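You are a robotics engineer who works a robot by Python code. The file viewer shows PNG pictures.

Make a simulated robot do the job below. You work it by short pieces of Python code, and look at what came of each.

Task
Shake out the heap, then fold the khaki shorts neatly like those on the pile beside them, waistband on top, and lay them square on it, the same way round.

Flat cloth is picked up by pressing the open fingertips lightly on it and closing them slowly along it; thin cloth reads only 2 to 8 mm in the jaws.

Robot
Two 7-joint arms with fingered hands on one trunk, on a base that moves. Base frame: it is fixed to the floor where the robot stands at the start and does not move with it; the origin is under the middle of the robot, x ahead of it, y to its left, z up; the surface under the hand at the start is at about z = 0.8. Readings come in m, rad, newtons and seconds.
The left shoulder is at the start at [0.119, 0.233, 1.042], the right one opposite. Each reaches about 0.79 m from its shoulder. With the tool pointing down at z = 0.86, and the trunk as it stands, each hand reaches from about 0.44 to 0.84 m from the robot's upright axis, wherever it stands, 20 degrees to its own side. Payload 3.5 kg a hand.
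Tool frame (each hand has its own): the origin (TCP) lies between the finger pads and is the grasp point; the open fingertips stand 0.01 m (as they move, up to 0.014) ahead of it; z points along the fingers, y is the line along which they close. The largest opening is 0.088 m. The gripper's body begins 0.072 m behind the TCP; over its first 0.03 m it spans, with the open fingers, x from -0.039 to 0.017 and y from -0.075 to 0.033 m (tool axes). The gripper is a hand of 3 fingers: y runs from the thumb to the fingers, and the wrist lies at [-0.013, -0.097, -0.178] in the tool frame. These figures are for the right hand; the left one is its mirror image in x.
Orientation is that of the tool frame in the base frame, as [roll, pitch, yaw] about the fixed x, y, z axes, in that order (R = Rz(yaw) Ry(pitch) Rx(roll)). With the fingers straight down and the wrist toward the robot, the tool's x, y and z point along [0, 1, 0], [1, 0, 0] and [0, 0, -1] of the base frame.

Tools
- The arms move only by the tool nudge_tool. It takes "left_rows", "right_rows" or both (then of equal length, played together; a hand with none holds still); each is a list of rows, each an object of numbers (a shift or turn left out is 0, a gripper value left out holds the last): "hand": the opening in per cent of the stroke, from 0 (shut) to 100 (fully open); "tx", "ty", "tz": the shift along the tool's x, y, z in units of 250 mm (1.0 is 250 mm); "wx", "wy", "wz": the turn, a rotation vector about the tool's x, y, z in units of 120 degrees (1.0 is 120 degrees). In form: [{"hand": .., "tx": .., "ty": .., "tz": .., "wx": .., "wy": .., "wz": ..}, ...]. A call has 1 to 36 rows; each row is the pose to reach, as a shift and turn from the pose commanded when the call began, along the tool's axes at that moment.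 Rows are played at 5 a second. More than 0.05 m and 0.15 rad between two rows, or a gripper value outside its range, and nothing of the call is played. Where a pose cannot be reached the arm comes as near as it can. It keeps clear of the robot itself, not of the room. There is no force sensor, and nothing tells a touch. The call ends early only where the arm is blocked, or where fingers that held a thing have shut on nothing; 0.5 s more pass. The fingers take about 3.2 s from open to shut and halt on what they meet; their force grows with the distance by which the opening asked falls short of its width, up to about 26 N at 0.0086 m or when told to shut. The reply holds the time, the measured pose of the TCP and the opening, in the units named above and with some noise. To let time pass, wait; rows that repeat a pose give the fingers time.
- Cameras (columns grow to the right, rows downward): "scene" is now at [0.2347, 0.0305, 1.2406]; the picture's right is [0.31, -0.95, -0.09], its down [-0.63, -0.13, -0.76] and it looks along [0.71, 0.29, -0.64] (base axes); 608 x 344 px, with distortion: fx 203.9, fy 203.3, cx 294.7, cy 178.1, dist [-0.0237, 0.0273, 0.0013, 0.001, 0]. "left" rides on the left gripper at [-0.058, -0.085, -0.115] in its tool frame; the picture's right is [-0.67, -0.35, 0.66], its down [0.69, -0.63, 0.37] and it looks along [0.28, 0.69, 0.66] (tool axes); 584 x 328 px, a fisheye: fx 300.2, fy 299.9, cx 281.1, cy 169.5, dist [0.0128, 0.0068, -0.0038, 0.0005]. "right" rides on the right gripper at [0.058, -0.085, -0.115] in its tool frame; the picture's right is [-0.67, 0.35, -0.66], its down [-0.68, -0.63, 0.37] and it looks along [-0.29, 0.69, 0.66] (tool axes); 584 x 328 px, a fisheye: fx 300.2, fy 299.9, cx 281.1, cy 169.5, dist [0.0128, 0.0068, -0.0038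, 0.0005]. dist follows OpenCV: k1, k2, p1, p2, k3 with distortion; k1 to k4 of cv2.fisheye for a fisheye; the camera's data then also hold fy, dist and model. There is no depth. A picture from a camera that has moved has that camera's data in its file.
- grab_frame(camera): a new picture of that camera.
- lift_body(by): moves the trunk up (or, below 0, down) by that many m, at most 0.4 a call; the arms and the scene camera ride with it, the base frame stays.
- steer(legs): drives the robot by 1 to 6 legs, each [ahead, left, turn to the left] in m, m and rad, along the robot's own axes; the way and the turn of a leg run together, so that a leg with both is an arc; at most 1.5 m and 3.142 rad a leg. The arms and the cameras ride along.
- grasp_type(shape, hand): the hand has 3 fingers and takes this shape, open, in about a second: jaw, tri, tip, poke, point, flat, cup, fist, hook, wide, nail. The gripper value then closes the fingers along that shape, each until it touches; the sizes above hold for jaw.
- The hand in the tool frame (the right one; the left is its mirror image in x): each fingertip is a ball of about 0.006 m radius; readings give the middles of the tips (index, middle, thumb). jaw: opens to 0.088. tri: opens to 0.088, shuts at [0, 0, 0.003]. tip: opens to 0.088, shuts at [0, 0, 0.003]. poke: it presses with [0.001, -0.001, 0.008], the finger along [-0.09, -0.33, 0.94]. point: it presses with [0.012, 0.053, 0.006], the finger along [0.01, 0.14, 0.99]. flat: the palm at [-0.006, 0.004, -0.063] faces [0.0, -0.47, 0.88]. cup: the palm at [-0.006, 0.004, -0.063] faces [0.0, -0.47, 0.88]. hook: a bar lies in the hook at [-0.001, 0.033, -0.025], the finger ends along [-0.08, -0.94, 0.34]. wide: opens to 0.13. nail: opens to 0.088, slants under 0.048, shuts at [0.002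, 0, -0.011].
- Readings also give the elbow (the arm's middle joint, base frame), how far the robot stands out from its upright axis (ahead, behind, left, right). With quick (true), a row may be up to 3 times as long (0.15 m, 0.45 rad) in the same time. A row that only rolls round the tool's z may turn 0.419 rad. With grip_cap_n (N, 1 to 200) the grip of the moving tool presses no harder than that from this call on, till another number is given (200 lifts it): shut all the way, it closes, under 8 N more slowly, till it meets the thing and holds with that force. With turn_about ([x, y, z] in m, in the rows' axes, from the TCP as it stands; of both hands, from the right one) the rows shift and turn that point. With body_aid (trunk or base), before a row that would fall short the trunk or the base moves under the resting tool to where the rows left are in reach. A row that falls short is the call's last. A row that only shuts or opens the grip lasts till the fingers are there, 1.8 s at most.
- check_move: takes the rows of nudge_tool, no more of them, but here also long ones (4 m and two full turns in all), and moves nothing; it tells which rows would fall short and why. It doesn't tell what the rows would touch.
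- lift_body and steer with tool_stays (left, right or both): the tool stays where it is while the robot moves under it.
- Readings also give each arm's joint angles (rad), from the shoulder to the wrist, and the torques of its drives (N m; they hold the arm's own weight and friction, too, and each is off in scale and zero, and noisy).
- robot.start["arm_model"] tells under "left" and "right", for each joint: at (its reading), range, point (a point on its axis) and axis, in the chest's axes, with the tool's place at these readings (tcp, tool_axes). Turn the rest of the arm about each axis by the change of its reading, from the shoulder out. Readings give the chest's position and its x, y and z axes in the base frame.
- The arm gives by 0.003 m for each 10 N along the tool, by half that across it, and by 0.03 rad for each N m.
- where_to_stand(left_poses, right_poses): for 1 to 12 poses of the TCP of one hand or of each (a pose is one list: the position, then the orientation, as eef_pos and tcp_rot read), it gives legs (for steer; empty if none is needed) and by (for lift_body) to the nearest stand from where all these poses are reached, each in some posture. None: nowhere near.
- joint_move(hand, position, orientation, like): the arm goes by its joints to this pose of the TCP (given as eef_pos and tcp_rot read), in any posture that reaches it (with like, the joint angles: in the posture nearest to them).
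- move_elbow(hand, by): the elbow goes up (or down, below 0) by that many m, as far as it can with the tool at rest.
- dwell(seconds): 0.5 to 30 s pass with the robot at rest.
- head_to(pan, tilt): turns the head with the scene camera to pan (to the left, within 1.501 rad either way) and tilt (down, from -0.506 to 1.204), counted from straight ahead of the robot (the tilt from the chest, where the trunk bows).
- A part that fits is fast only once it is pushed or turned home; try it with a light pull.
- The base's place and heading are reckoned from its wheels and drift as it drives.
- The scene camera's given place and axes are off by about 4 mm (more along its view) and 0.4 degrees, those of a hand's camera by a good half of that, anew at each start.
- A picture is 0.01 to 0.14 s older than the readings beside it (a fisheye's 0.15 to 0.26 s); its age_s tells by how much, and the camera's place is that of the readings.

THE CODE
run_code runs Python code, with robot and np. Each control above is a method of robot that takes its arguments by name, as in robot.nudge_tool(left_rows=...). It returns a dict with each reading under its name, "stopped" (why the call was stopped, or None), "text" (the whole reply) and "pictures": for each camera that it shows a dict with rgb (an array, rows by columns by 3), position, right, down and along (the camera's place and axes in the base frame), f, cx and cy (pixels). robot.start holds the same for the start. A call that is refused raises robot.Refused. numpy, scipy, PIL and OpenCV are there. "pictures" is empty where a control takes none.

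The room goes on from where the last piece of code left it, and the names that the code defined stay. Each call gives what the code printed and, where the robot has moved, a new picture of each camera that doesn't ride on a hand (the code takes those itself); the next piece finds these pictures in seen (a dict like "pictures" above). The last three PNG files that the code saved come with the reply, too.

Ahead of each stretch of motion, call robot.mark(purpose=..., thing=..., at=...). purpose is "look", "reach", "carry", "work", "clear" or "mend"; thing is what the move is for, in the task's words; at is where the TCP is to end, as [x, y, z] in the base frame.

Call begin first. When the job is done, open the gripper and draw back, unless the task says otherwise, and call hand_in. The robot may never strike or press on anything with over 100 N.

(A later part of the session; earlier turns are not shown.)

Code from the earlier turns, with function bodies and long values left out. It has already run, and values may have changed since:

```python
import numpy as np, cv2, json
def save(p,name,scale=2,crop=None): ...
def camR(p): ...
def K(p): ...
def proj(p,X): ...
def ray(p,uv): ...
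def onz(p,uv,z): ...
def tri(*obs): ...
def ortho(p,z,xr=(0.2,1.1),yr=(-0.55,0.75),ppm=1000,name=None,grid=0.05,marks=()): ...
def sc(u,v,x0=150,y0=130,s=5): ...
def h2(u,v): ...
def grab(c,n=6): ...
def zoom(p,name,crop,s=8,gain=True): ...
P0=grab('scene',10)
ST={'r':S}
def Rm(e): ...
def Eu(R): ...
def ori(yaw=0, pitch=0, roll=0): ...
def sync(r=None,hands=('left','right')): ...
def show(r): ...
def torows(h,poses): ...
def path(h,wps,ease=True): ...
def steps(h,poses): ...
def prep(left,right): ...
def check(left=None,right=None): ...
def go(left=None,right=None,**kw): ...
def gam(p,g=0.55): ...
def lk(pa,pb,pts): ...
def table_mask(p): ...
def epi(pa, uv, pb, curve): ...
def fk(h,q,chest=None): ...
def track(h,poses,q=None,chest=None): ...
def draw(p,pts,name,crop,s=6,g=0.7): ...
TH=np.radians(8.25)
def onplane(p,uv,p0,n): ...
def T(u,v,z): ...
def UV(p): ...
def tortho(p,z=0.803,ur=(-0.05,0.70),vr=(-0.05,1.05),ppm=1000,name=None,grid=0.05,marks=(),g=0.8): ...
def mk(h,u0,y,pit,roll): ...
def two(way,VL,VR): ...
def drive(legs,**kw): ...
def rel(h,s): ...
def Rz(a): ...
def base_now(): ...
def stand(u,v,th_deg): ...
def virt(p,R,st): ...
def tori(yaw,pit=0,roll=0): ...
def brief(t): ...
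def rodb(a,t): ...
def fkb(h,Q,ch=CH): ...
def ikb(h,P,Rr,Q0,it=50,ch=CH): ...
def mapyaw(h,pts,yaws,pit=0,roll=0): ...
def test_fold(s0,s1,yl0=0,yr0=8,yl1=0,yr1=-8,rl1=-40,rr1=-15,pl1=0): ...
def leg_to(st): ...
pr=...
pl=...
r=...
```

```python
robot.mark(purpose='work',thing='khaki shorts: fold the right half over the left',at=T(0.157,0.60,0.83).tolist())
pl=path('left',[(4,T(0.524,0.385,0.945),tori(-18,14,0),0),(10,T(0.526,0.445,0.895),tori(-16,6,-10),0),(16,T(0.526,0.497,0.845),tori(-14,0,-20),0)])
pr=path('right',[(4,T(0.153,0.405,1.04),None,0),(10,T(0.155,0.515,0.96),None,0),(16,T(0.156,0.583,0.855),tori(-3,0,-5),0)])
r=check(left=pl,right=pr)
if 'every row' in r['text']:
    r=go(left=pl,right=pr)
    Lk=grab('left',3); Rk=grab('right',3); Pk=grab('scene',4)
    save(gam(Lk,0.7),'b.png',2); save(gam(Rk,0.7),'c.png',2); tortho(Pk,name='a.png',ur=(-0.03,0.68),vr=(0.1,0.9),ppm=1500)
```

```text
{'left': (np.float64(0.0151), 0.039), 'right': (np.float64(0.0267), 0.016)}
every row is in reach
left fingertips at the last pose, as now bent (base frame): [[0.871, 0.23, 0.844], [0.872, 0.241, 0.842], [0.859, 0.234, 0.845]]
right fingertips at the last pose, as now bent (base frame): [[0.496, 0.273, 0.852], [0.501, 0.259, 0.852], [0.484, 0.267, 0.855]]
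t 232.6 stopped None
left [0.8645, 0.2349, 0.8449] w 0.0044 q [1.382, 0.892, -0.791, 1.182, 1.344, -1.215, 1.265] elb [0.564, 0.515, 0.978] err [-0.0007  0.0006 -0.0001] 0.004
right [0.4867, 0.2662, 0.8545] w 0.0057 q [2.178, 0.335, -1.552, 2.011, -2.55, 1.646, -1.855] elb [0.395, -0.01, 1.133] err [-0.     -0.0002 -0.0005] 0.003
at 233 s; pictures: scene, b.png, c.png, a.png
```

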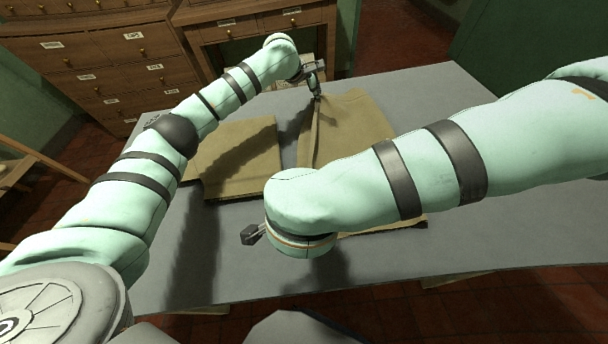

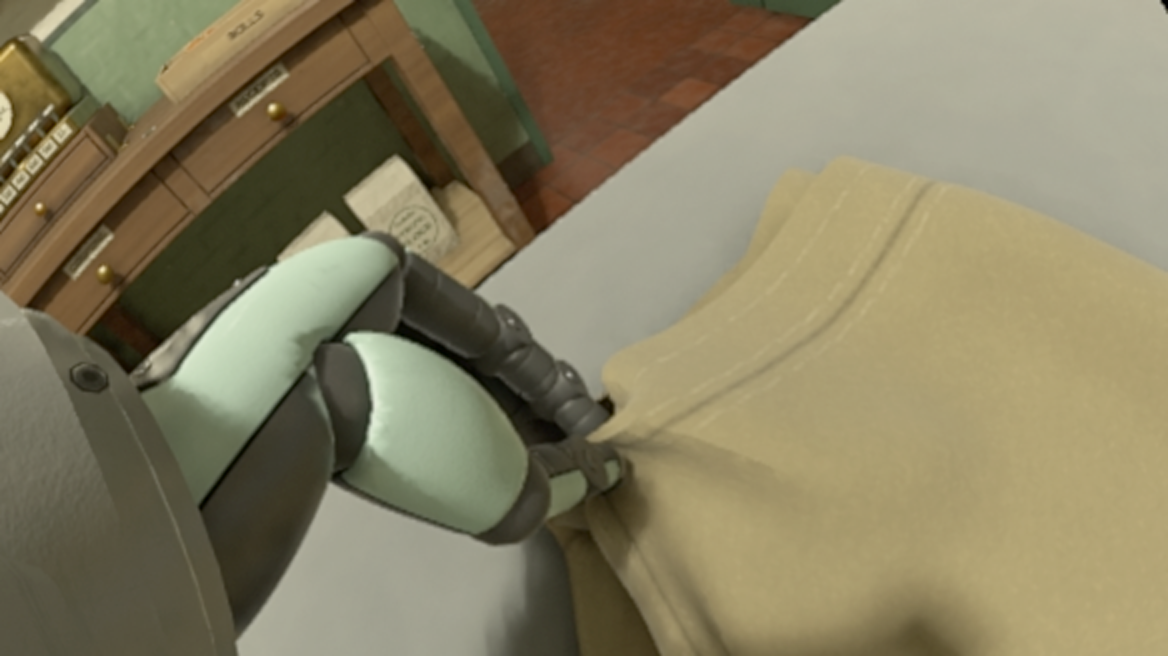

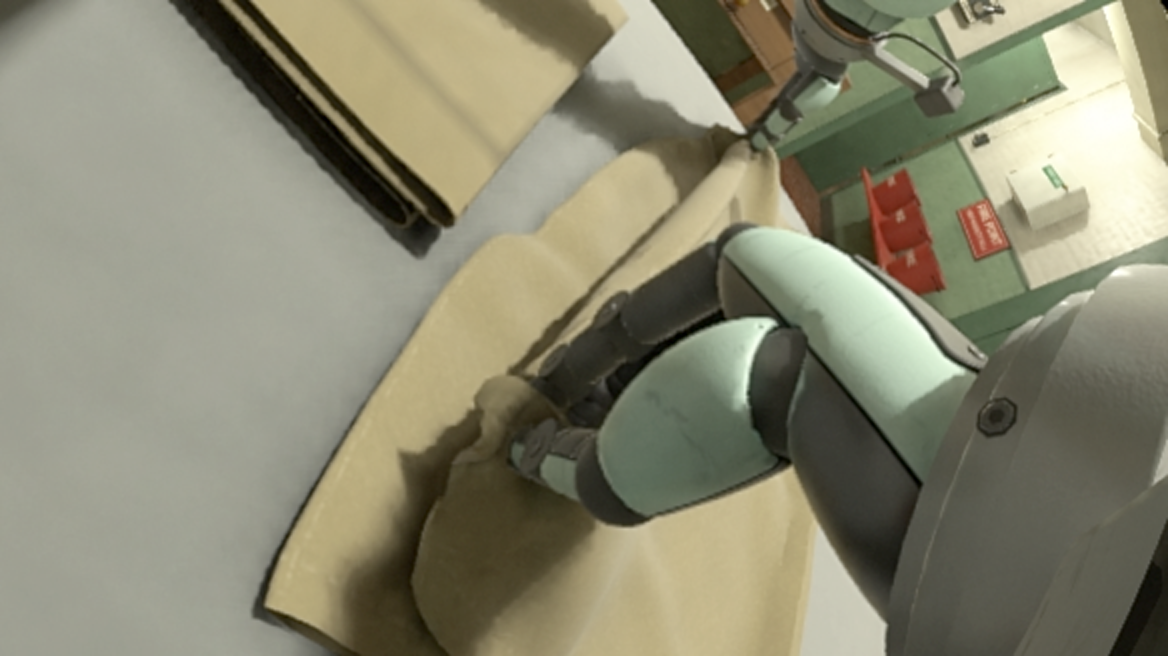

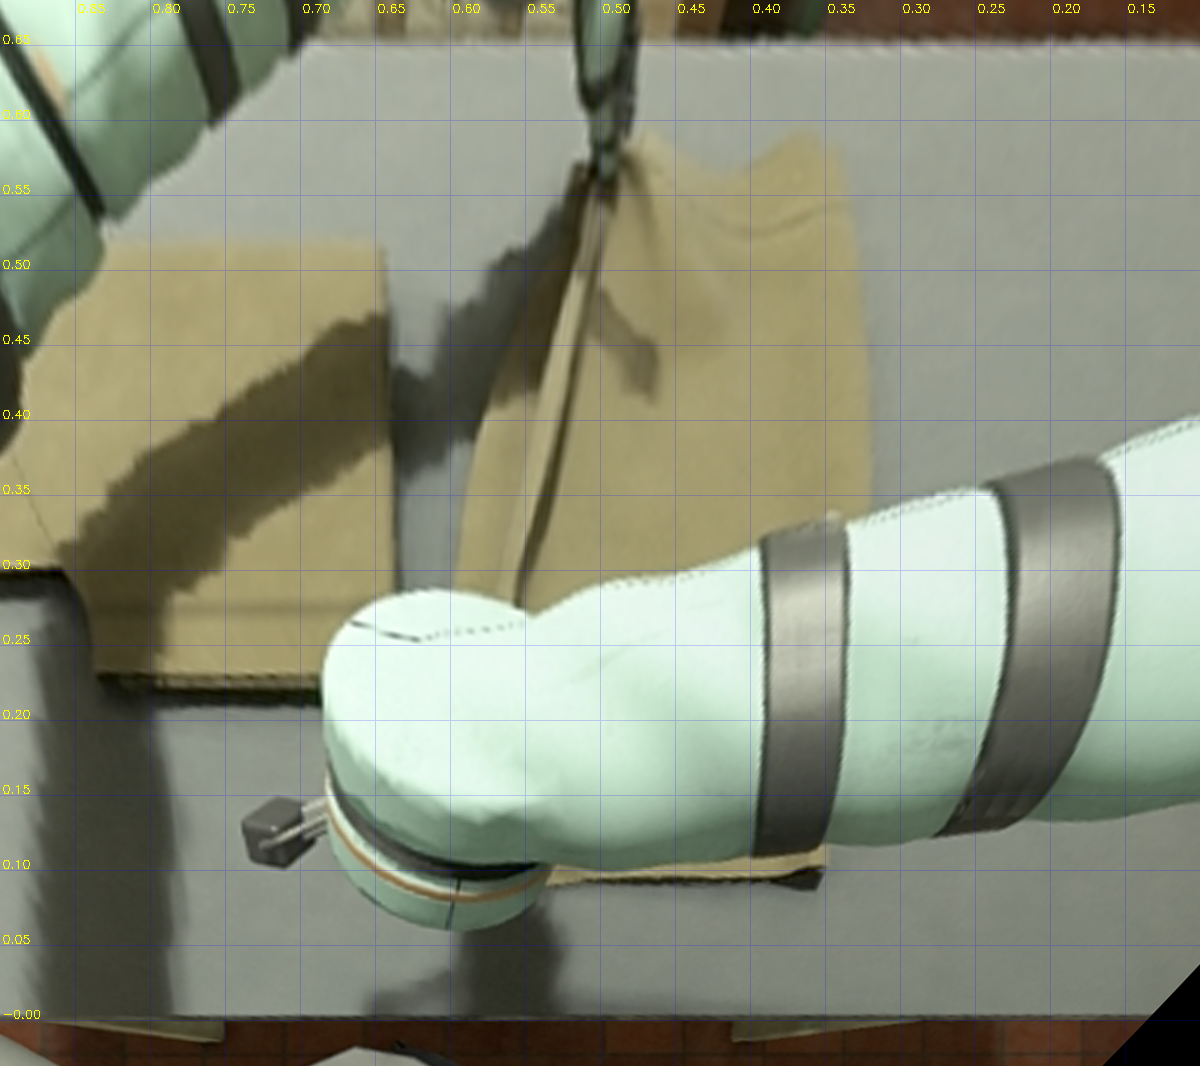

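```python
pl=path('left',[(5,T(0.527,0.515,0.820),tori(-14,0,-25),0)])
pr=path('right',[(5,T(0.154,0.604,0.820),tori(-3,0,-10),0)])
r=go(left=pl,right=pr)
Lk=grab('left',3); Rk=grab('right',3); Pk=grab('scene',4)
save(gam(Lk,0.7),'b.png',2); save(gam(Rk,0.7),'c.png',2); tortho(Pk,name='a.png',ur=(-0.03,0.68),vr=(0.1,0.9),ppm=1500)
```

```text
t 234.4 stopped None
left [0.8626, 0.2525, 0.8203] w 0.0044 q [1.278, 0.929, -0.749, 1.215, 1.353, -1.089, 1.206] elb [0.555, 0.538, 0.96] err [-0.001   0.0002  0.0003] 0.004
right [0.4822, 0.2869, 0.8197] w 0.0057 q [2.199, 0.175, -1.628, 1.908, -2.573, 1.682, -1.836] elb [0.4, 0.037, 1.122] err [ 0.0005  0.0001 -0.0003] 0.001
at 234 s; pictures: scene, b.png, c.png, a.png
```

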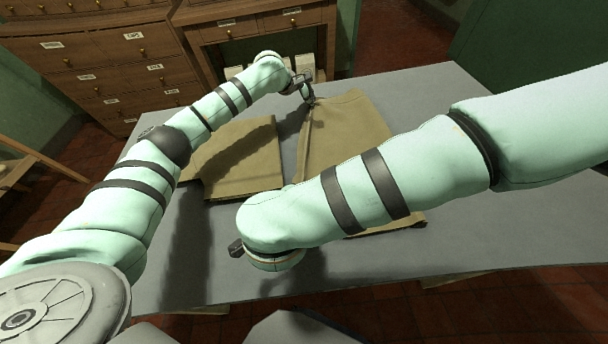

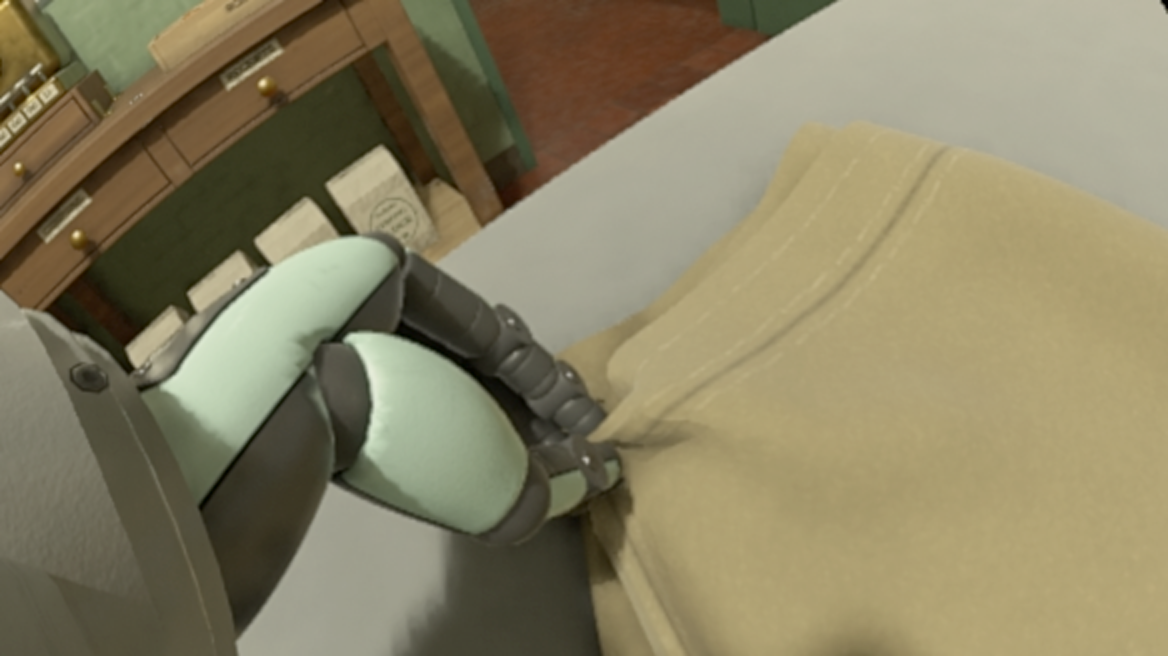

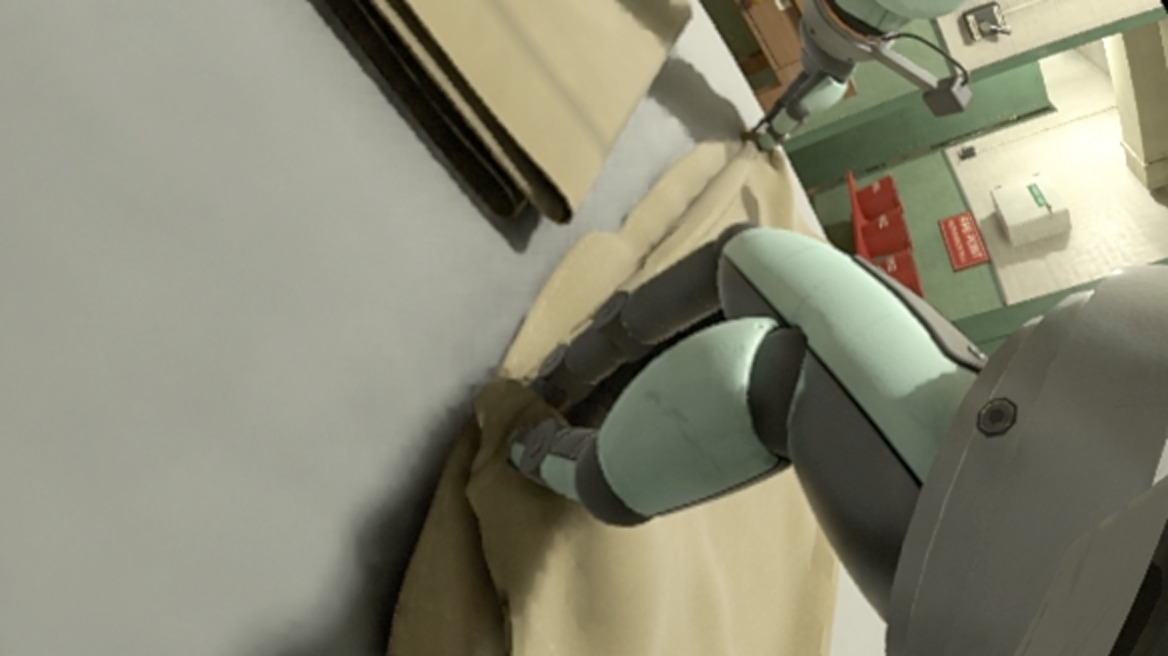

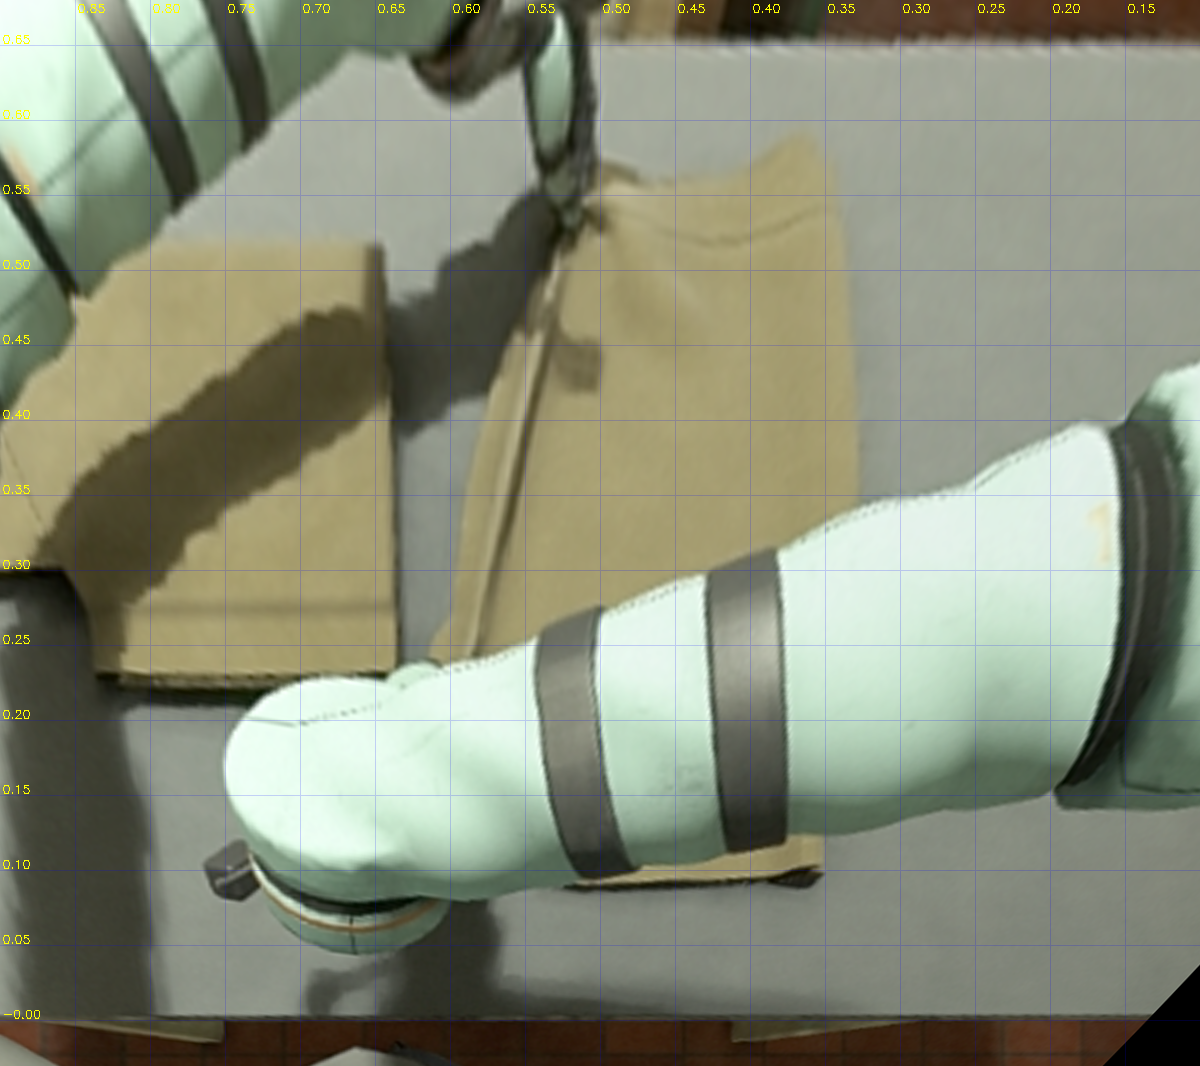

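```python
pl=path('left',[(7,T(0.527,0.517,0.820),None,55),(10,T(0.527,0.535,0.86),None,60),(15,T(0.52,0.60,0.96),tori(-15,10,-20),60)],ease=False)
pr=path('right',[(7,T(0.152,0.605,0.820),None,55),(10,T(0.150,0.608,0.87),tori(-3,0,0),60),(19,T(0.16,0.39,1.02),tori(0,10,20),60)],ease=False)
r=check(left=pl,right=pr)
if 'every row' in r['text']:
    robot.mark(purpose='clear',thing='khaki shorts: let go after the first fold',at=pr[-1][0].tolist())
    r=go(left=pl,right=pr)
    Lk=grab('left',3); Rk=grab('right',3); Pk=grab('scene',6)
    save(gam(Lk,0.7),'b.png',2); save(gam(Rk,0.7),'c.png',2); tortho(Pk,name='a.png',ur=(-0.03,0.68),vr=(0.2,1.0),ppm=1500)
```

```text
{'left': (np.float64(0.0287), 0.039), 'right': (np.float64(0.0448), 0.058)}
every row is in reach
left fingertips at the last pose, as now bent (base frame): [[0.849, 0.33, 0.96], [0.85, 0.342, 0.958], [0.838, 0.335, 0.959]]
right fingertips at the last pose, as now bent (base frame): [[0.527, 0.084, 1.02], [0.532, 0.07, 1.016], [0.515, 0.076, 1.02]]
t 241.0 stopped None
left [0.8436, 0.3358, 0.9599] w 0.0533 q [1.292, 1.276, -0.625, 1.548, 1.475, -1.25, 1.257] elb [0.531, 0.619, 1.023] err [-0.0009  0.0004 -0.0001] 0.002
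right [0.5182, 0.0756, 1.0205] w 0.0515 q [1.841, 1.264, -1.044, 2.19, -2.0, 1.115, -2.34] elb [0.232, -0.241, 1.117] err [-0.0002 -0.0003  0.0005] 0.004
at 241 s; pictures: scene, b.png, c.png, a.png
```

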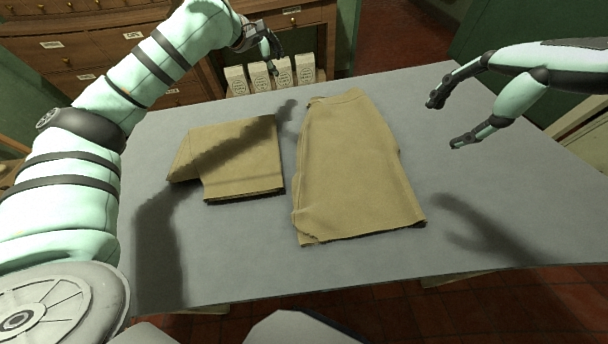

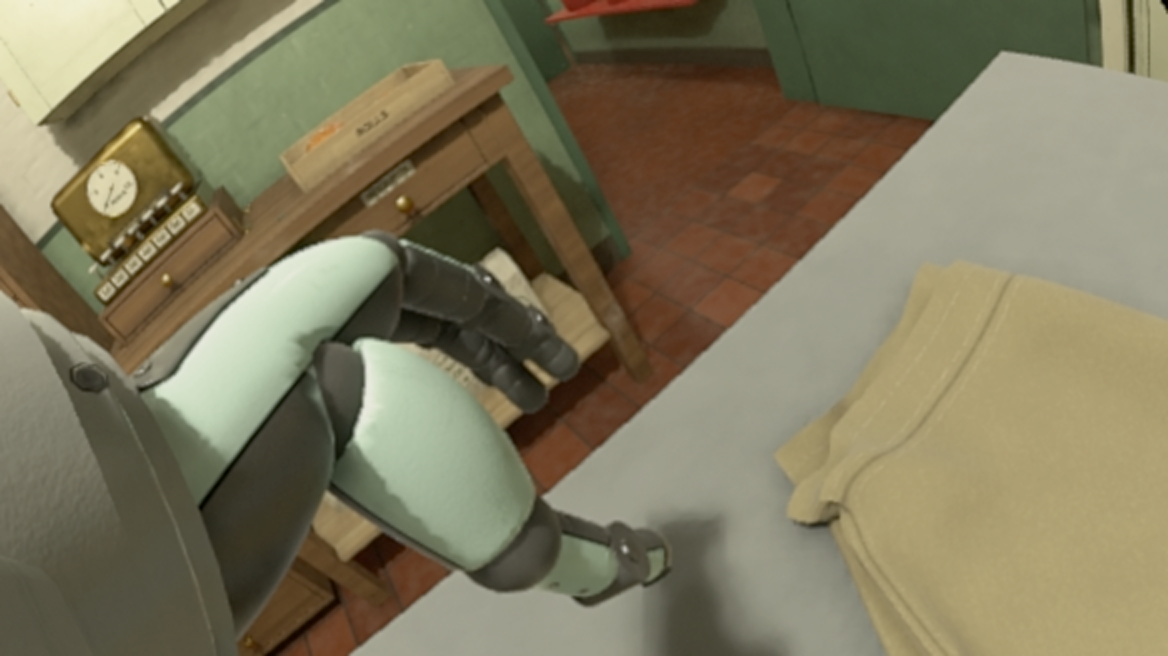

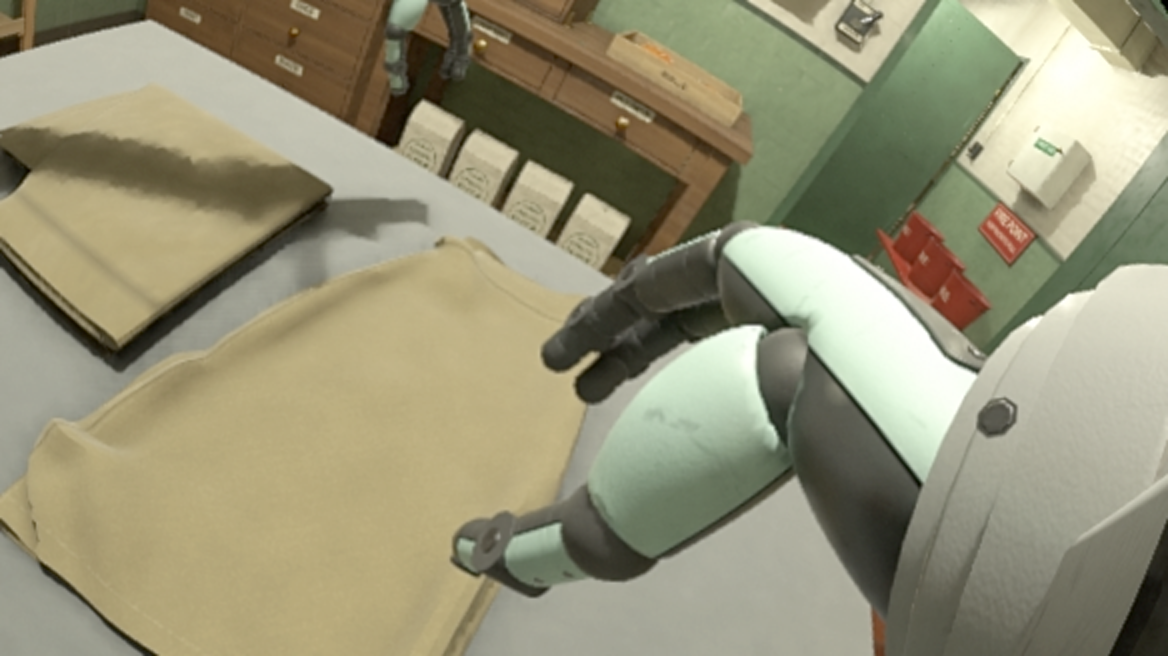

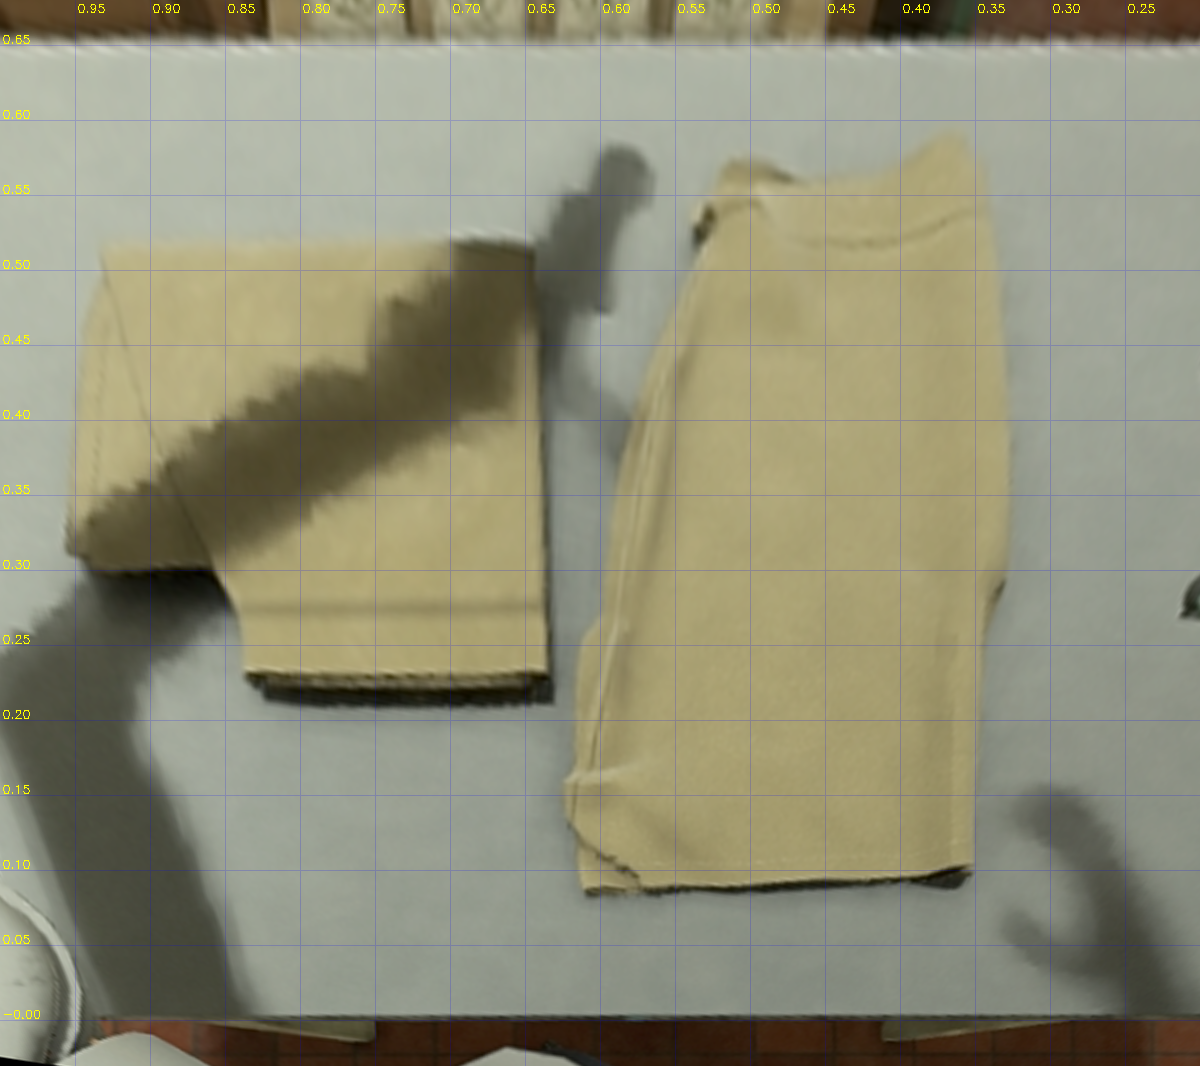

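```python
Lk=grab('left',8); Pk=grab('scene',10); Rk=grab('right',8)
zoom(gam(Lk,0.9),'a.png',(370,115,530,290),6); zoom(gam(Pk,0.9),'b.png',(295,78,375,122),13); zoom(gam(Rk,0.9),'c.png',(200,100,310,165),9)
```

```text
at 241 s; pictures: a.png, b.png, c.png
```

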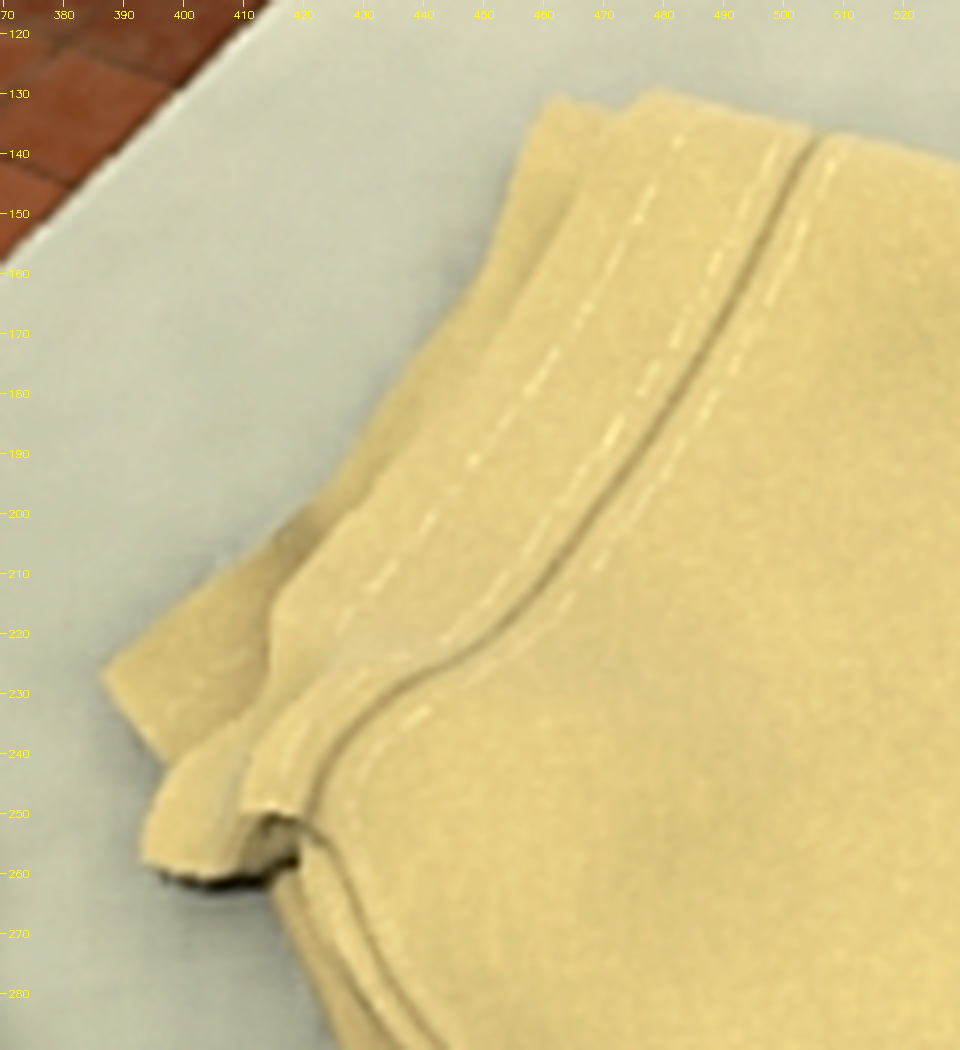

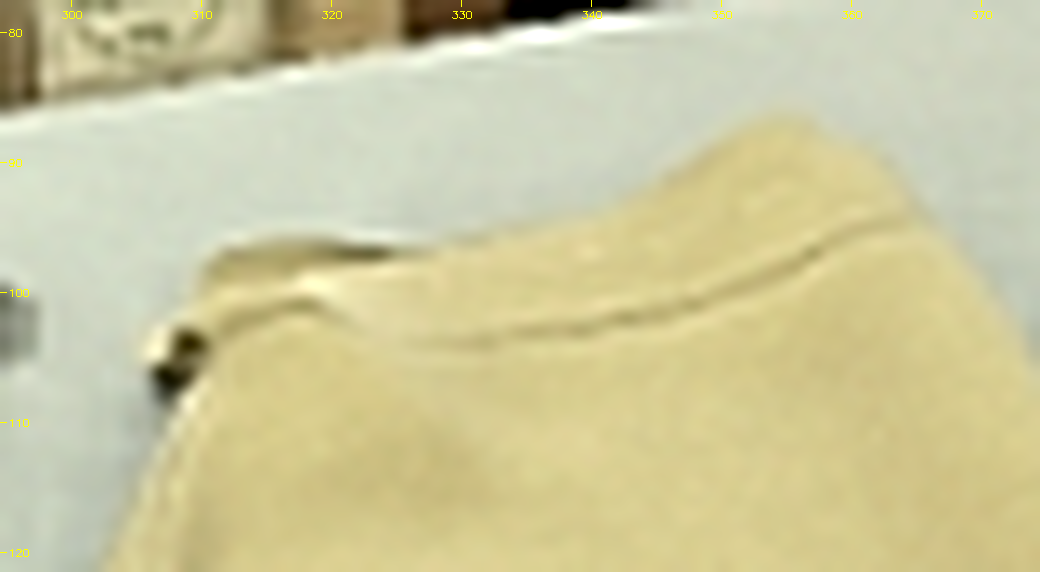

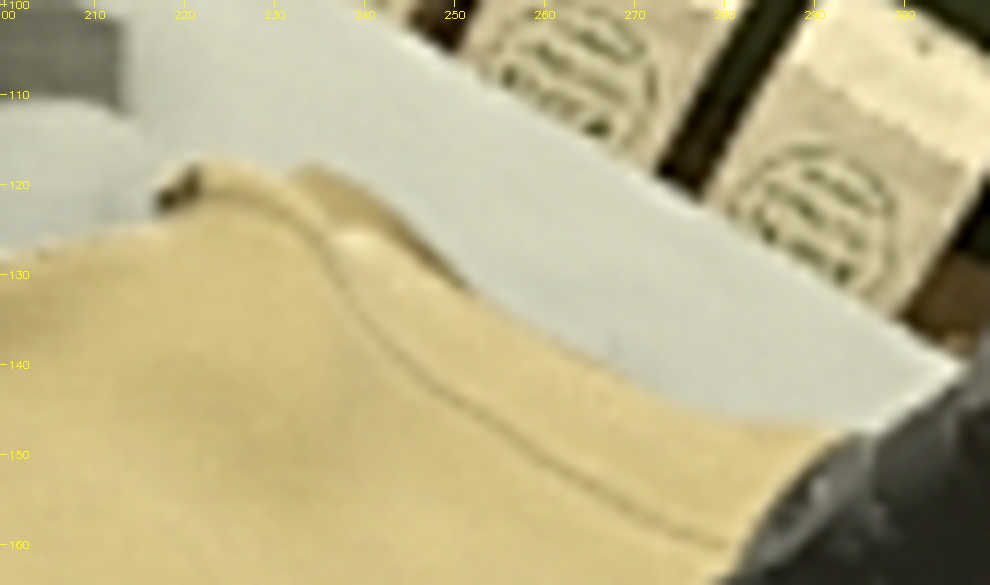

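```python
def tt(name,*obs):
    X,e=tri(*obs); print(name,UV(X).round(3),X[2],e); return X
tt('low corner',(Lk,[386.5,227]),(Pk,[311,97]),(Rk,[233.5,118]))
tt('top corner',(Lk,[393,258]),(Pk,[306,105]),(Rk,[216.5,121]))
tt('pleat',(Lk,[410,249.5]),(Pk,[309.5,101.5]),(Rk,[221.5,118.5]))
tt('inner loop',(Lk,[462,130.5]),(Pk,[355,86.5]))
tt('outer loop',(Lk,[479,129.5]),(Pk,[361,89.5]))
tt('seam loop',(Lk,[506,137]),(Pk,[364.5,94]))
tt('table far right',(Lk,h2(1002,52)),(Pk,[452,60]))
save(gam(Pk,0.8),'a.png',2)
zoom(gam(Pk,0.8),'b.png',(155,105,300,215),8); zoom(gam(Rk,0.8),'c.png',(0,30,180,190),6)
```

```text
low corner [0.573 0.517] 0.8052 [0.9, 0.8, 0.9]
top corner [0.544 0.539] 0.7978 [1.8, 0.8, 1.3]
pleat [0.527 0.528] 0.8199 [1.0, 0.7, 0.9]
inner loop [0.575 0.366] 0.8165 [2.7, 1.1]
outer loop [0.559 0.35 ] 0.8126 [2.6, 1.1]
seam loop [0.52  0.352] 0.8198 [1.6, 0.7]
table far right [ 0.672 -0.01 ] 0.7914 [1.6, 1.3]
at 241 s; pictures: a.png, b.png, c.png
```

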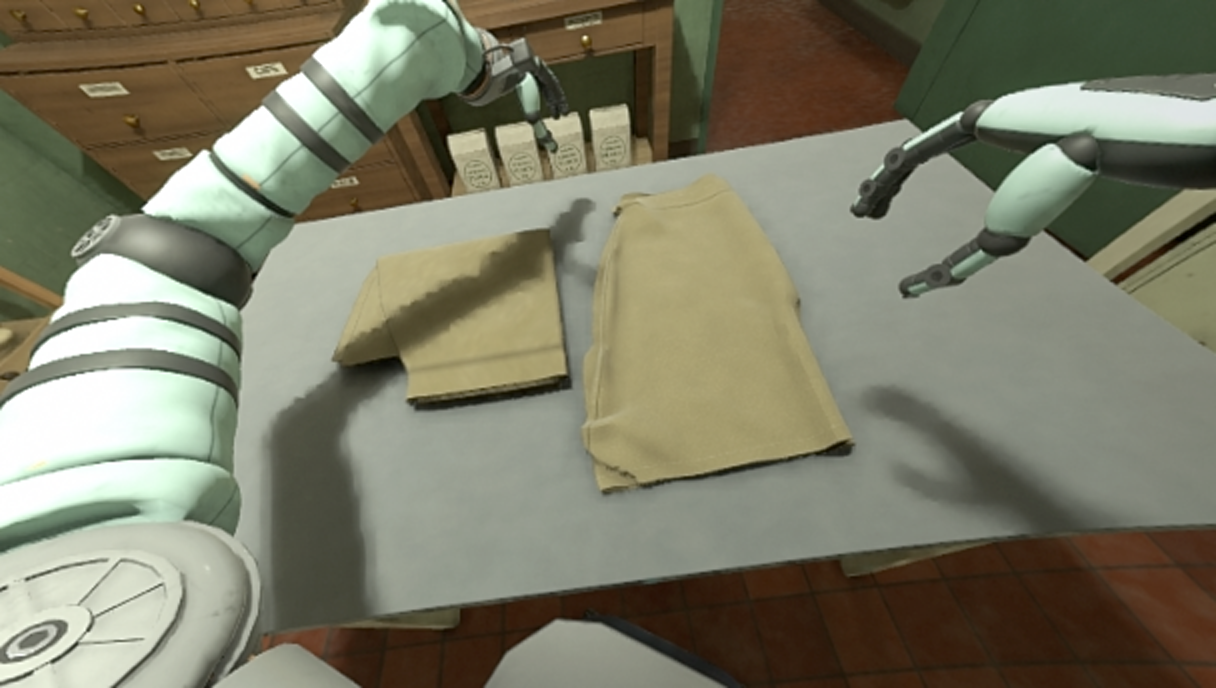

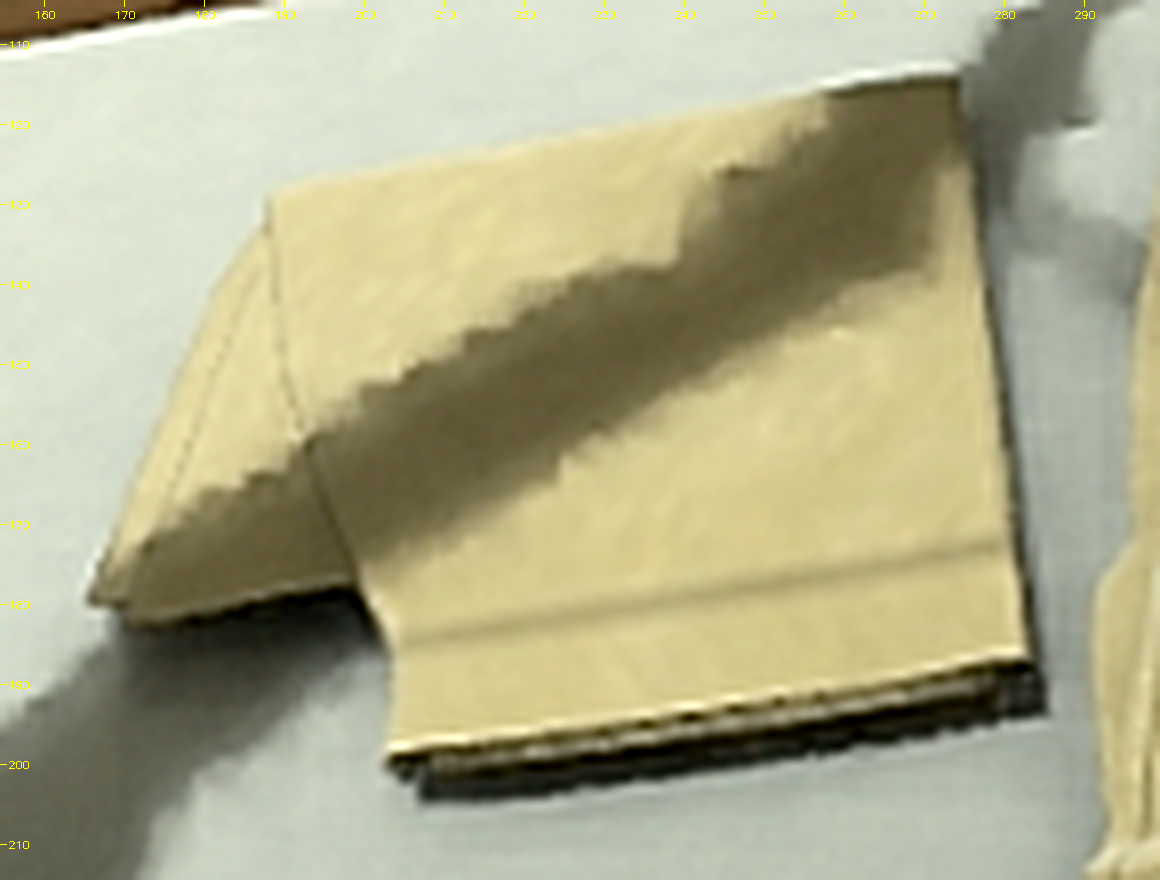

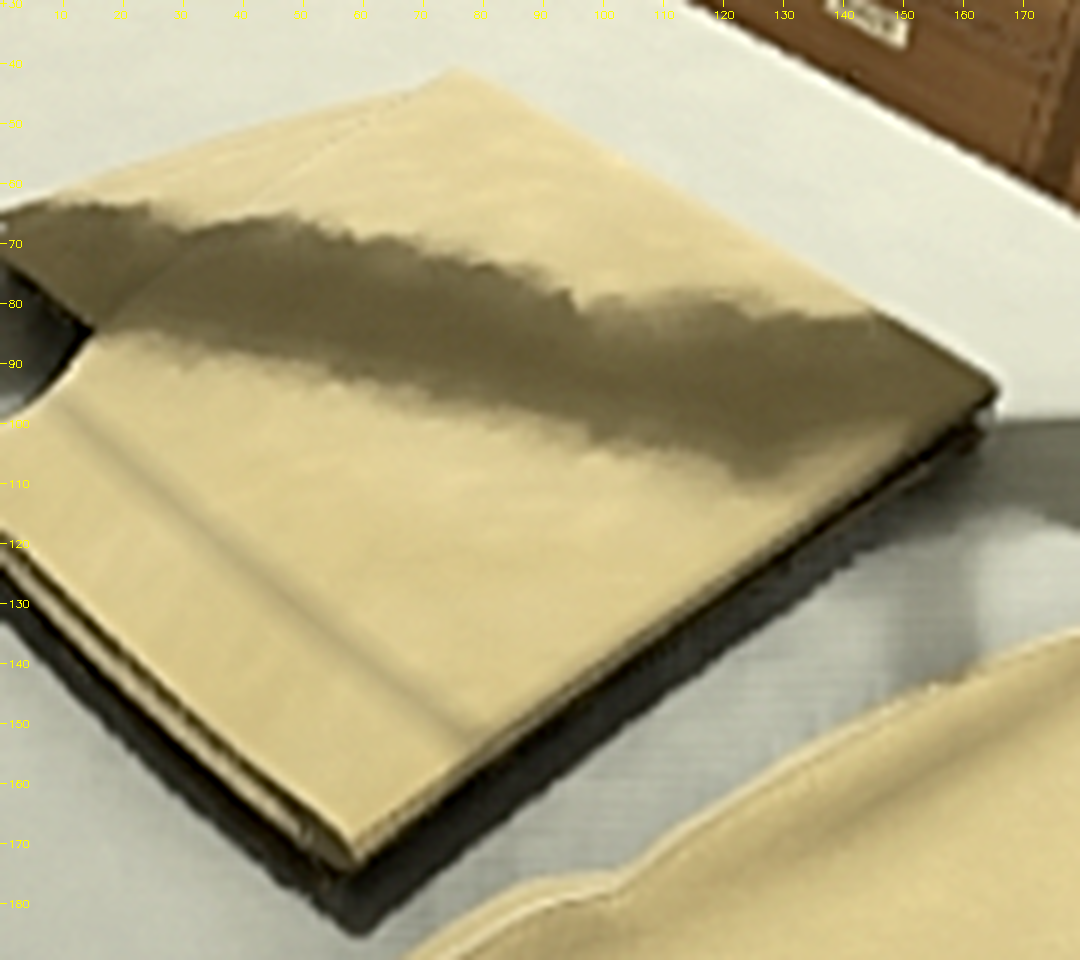

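```python
tt('pile NR',(Pk,[283,186.8]),(Rk,[58.5,170.5]))
tt('pile FR',(Pk,[274.5,113.8]),(Rk,[166,94.5]))
tt('pile FL',(Pk,[188,128]),(Rk,[76,41]))
for z in (0.825,0.832,0.84):
    print(z,'now',UV(onz(Pk,[[283,186.8],[274.5,113.8],[188,128],[202.7,199],[199,177.5],[173,182.5],[165.5,179.8]],z)).round(3).tolist())
    print(z,'start',UV(onz(P0,[[243,209],[264.5,155.3],[200,155.5],[183,205.5],[188.5,189.5],[168.5,189.5]],z)).round(3).tolist())
PILE_P=Pk
```

```text
pile NR [0.226 0.634] 0.8198 [1.7, 3.2]
pile FR [0.489 0.64 ] 0.8254 [0.7, 1.2]
pile FL [0.503 0.924] 0.8161 [0.5, 0.7]
0.825 now [[0.217, 0.633], [0.486, 0.64], [0.488, 0.916], [0.218, 0.824], [0.284, 0.845], [0.281, 0.913], [0.294, 0.936]]
0.825 start [[0.218, 0.631], [0.486, 0.646], [0.478, 0.916], [0.215, 0.821], [0.283, 0.845], [0.278, 0.917]]
0.832 now [[0.213, 0.632], [0.477, 0.639], [0.479, 0.91], [0.213, 0.82], [0.278, 0.84], [0.275, 0.907], [0.288, 0.93]]
0.832 start [[0.212, 0.626], [0.476, 0.641], [0.468, 0.907], [0.209, 0.813], [0.276, 0.837], [0.271, 0.908]]
0.84 now [[0.208, 0.631], [0.466, 0.638], [0.468, 0.903], [0.208, 0.815], [0.271, 0.835], [0.269, 0.9], [0.281, 0.923]]
0.84 start [[0.205, 0.622], [0.464, 0.636], [0.456, 0.897], [0.202, 0.805], [0.268, 0.829], [0.263, 0.898]]
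at 241 s; pictures: none, as the robot has not moved
```

```python
def test2(s0,lo,ro,uL=0.546,uR=0.55):
    Lw=[(10,virt(T(0.53,0.53,0.88),tori(*lo),s0)),(15,virt(T(uL,0.503,0.809),tori(*lo),s0))]
    Rw=[(10,virt(T(0.53,0.33,0.88),tori(*ro),s0)),(15,virt(T(uR,0.357,0.811),tori(*ro),s0))]
    pl=path('left',[(k,a,b,70) for k,(a,b) in Lw],ease=False); pr=path('right',[(k,a,b,70) for k,(a,b) in Rw],ease=False)
    return [l[:150] for l in brief(robot.check_move(left_rows=torows('left',pl),right_rows=torows('right',pr))['text'])]
for s in [(-0.23,0.43,0),(-0.23,0.46,-5),(-0.22,0.44,0)]:
    for lo,ro in [((-15,0,-10),(-10,0,22)),((-25,0,0),(-10,0,20)),((-25,0,-10),(0,0,10)),((-30,0,-10),(-20,0,25))]:
        print(s,lo,ro,test2(stand(*s),lo,ro))
```

```text
(-0.23, 0.43, 0) (-15, 0, -10) (-10, 0, 22) ['every row is in reach']
(-0.23, 0.43, 0) (-25, 0, 0) (-10, 0, 20) ['every row is in reach']
(-0.23, 0.43, 0) (-25, 0, -10) (0, 0, 10) ['left hand would fall short: row 15 (row 15: the arm is stretched; short by 0.007 m and 0.0 rad; the last pose is in reach with the trunk moved by -0.1']
(-0.23, 0.43, 0) (-30, 0, -10) (-20, 0, 25) ['left hand would fall short: row 14, 15 (row 14: the arm is stretched; short by 0.015 m and 0.0 rad; the last pose is in reach with the trunk moved by ']
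(-0.23, 0.46, -5) (-15, 0, -10) (-10, 0, 22) ['every row is in reach']
(-0.23, 0.46, -5) (-25, 0, 0) (-10, 0, 20) ['every row is in reach']
(-0.23, 0.46, -5) (-25, 0, -10) (0, 0, 10) ['right hand would fall short: row 15 (row 15: joint 7 at its end (1 is at the shoulder); short by 0.009 m and 0.0 rad; the last pose is in reach with t']
(-0.23, 0.46, -5) (-30, 0, -10) (-20, 0, 25) ['every row is in reach']
(-0.22, 0.44, 0) (-15, 0, -10) (-10, 0, 22) ['every row is in reach']
(-0.22, 0.44, 0) (-25, 0, 0) (-10, 0, 20) ['every row is in reach']
(-0.22, 0.44, 0) (-25, 0, -10) (0, 0, 10) ['every row is in reach']
(-0.22, 0.44, 0) (-30, 0, -10) (-20, 0, 25) ['every row is in reach']
at 241 s; pictures: scene
```

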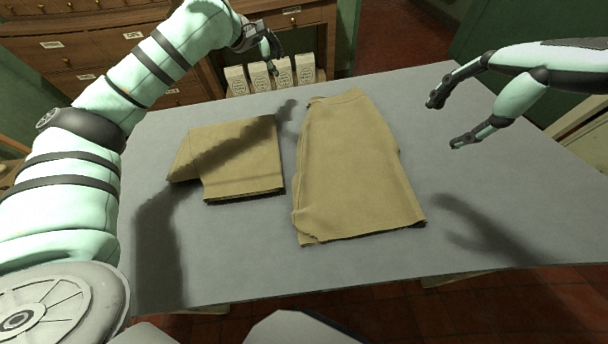

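```python
robot.mark(purpose='reach',thing='folded waistband of the khaki shorts',at=T(0.55,0.357,0.811).tolist())
lg=leg_to(stand(-0.23,0.44,0)); print(lg)
r=drive([lg]); b,th=base_now(); print(UV(b),np.degrees(th-TH))
r=robot.head_to(pan=0.08,tilt=0.62); ST['r']=r; sync()
Pk=grab('scene',6); tortho(Pk,name='a.png',ur=(-0.03,0.68),vr=(0.2,1.0),ppm=1500)
```

```text
[0.0713, -0.2146, 0.511]
t 243.3 stopped None
left [0.7652, 0.4861, 0.9601] w 0.0533 q [1.292, 1.276, -0.625, 1.548, 1.475, -1.25, 1.257] elb [0.353, 0.578, 1.023] err [0. 0. 0.] 0.0
right [0.6118, 0.099, 1.0202] w 0.0515 q [1.841, 1.264, -1.044, 2.19, -2.002, 1.117, -2.339] elb [0.52, -0.317, 1.117] err [0. 0. 0.] 0.0
[0.124, 0.0608, 0.159] [0.75, 0.26, 0.54, 0.5]
[-0.23247081  0.43162456] 0.860028942580089
at 245 s; pictures: scene, a.png
```

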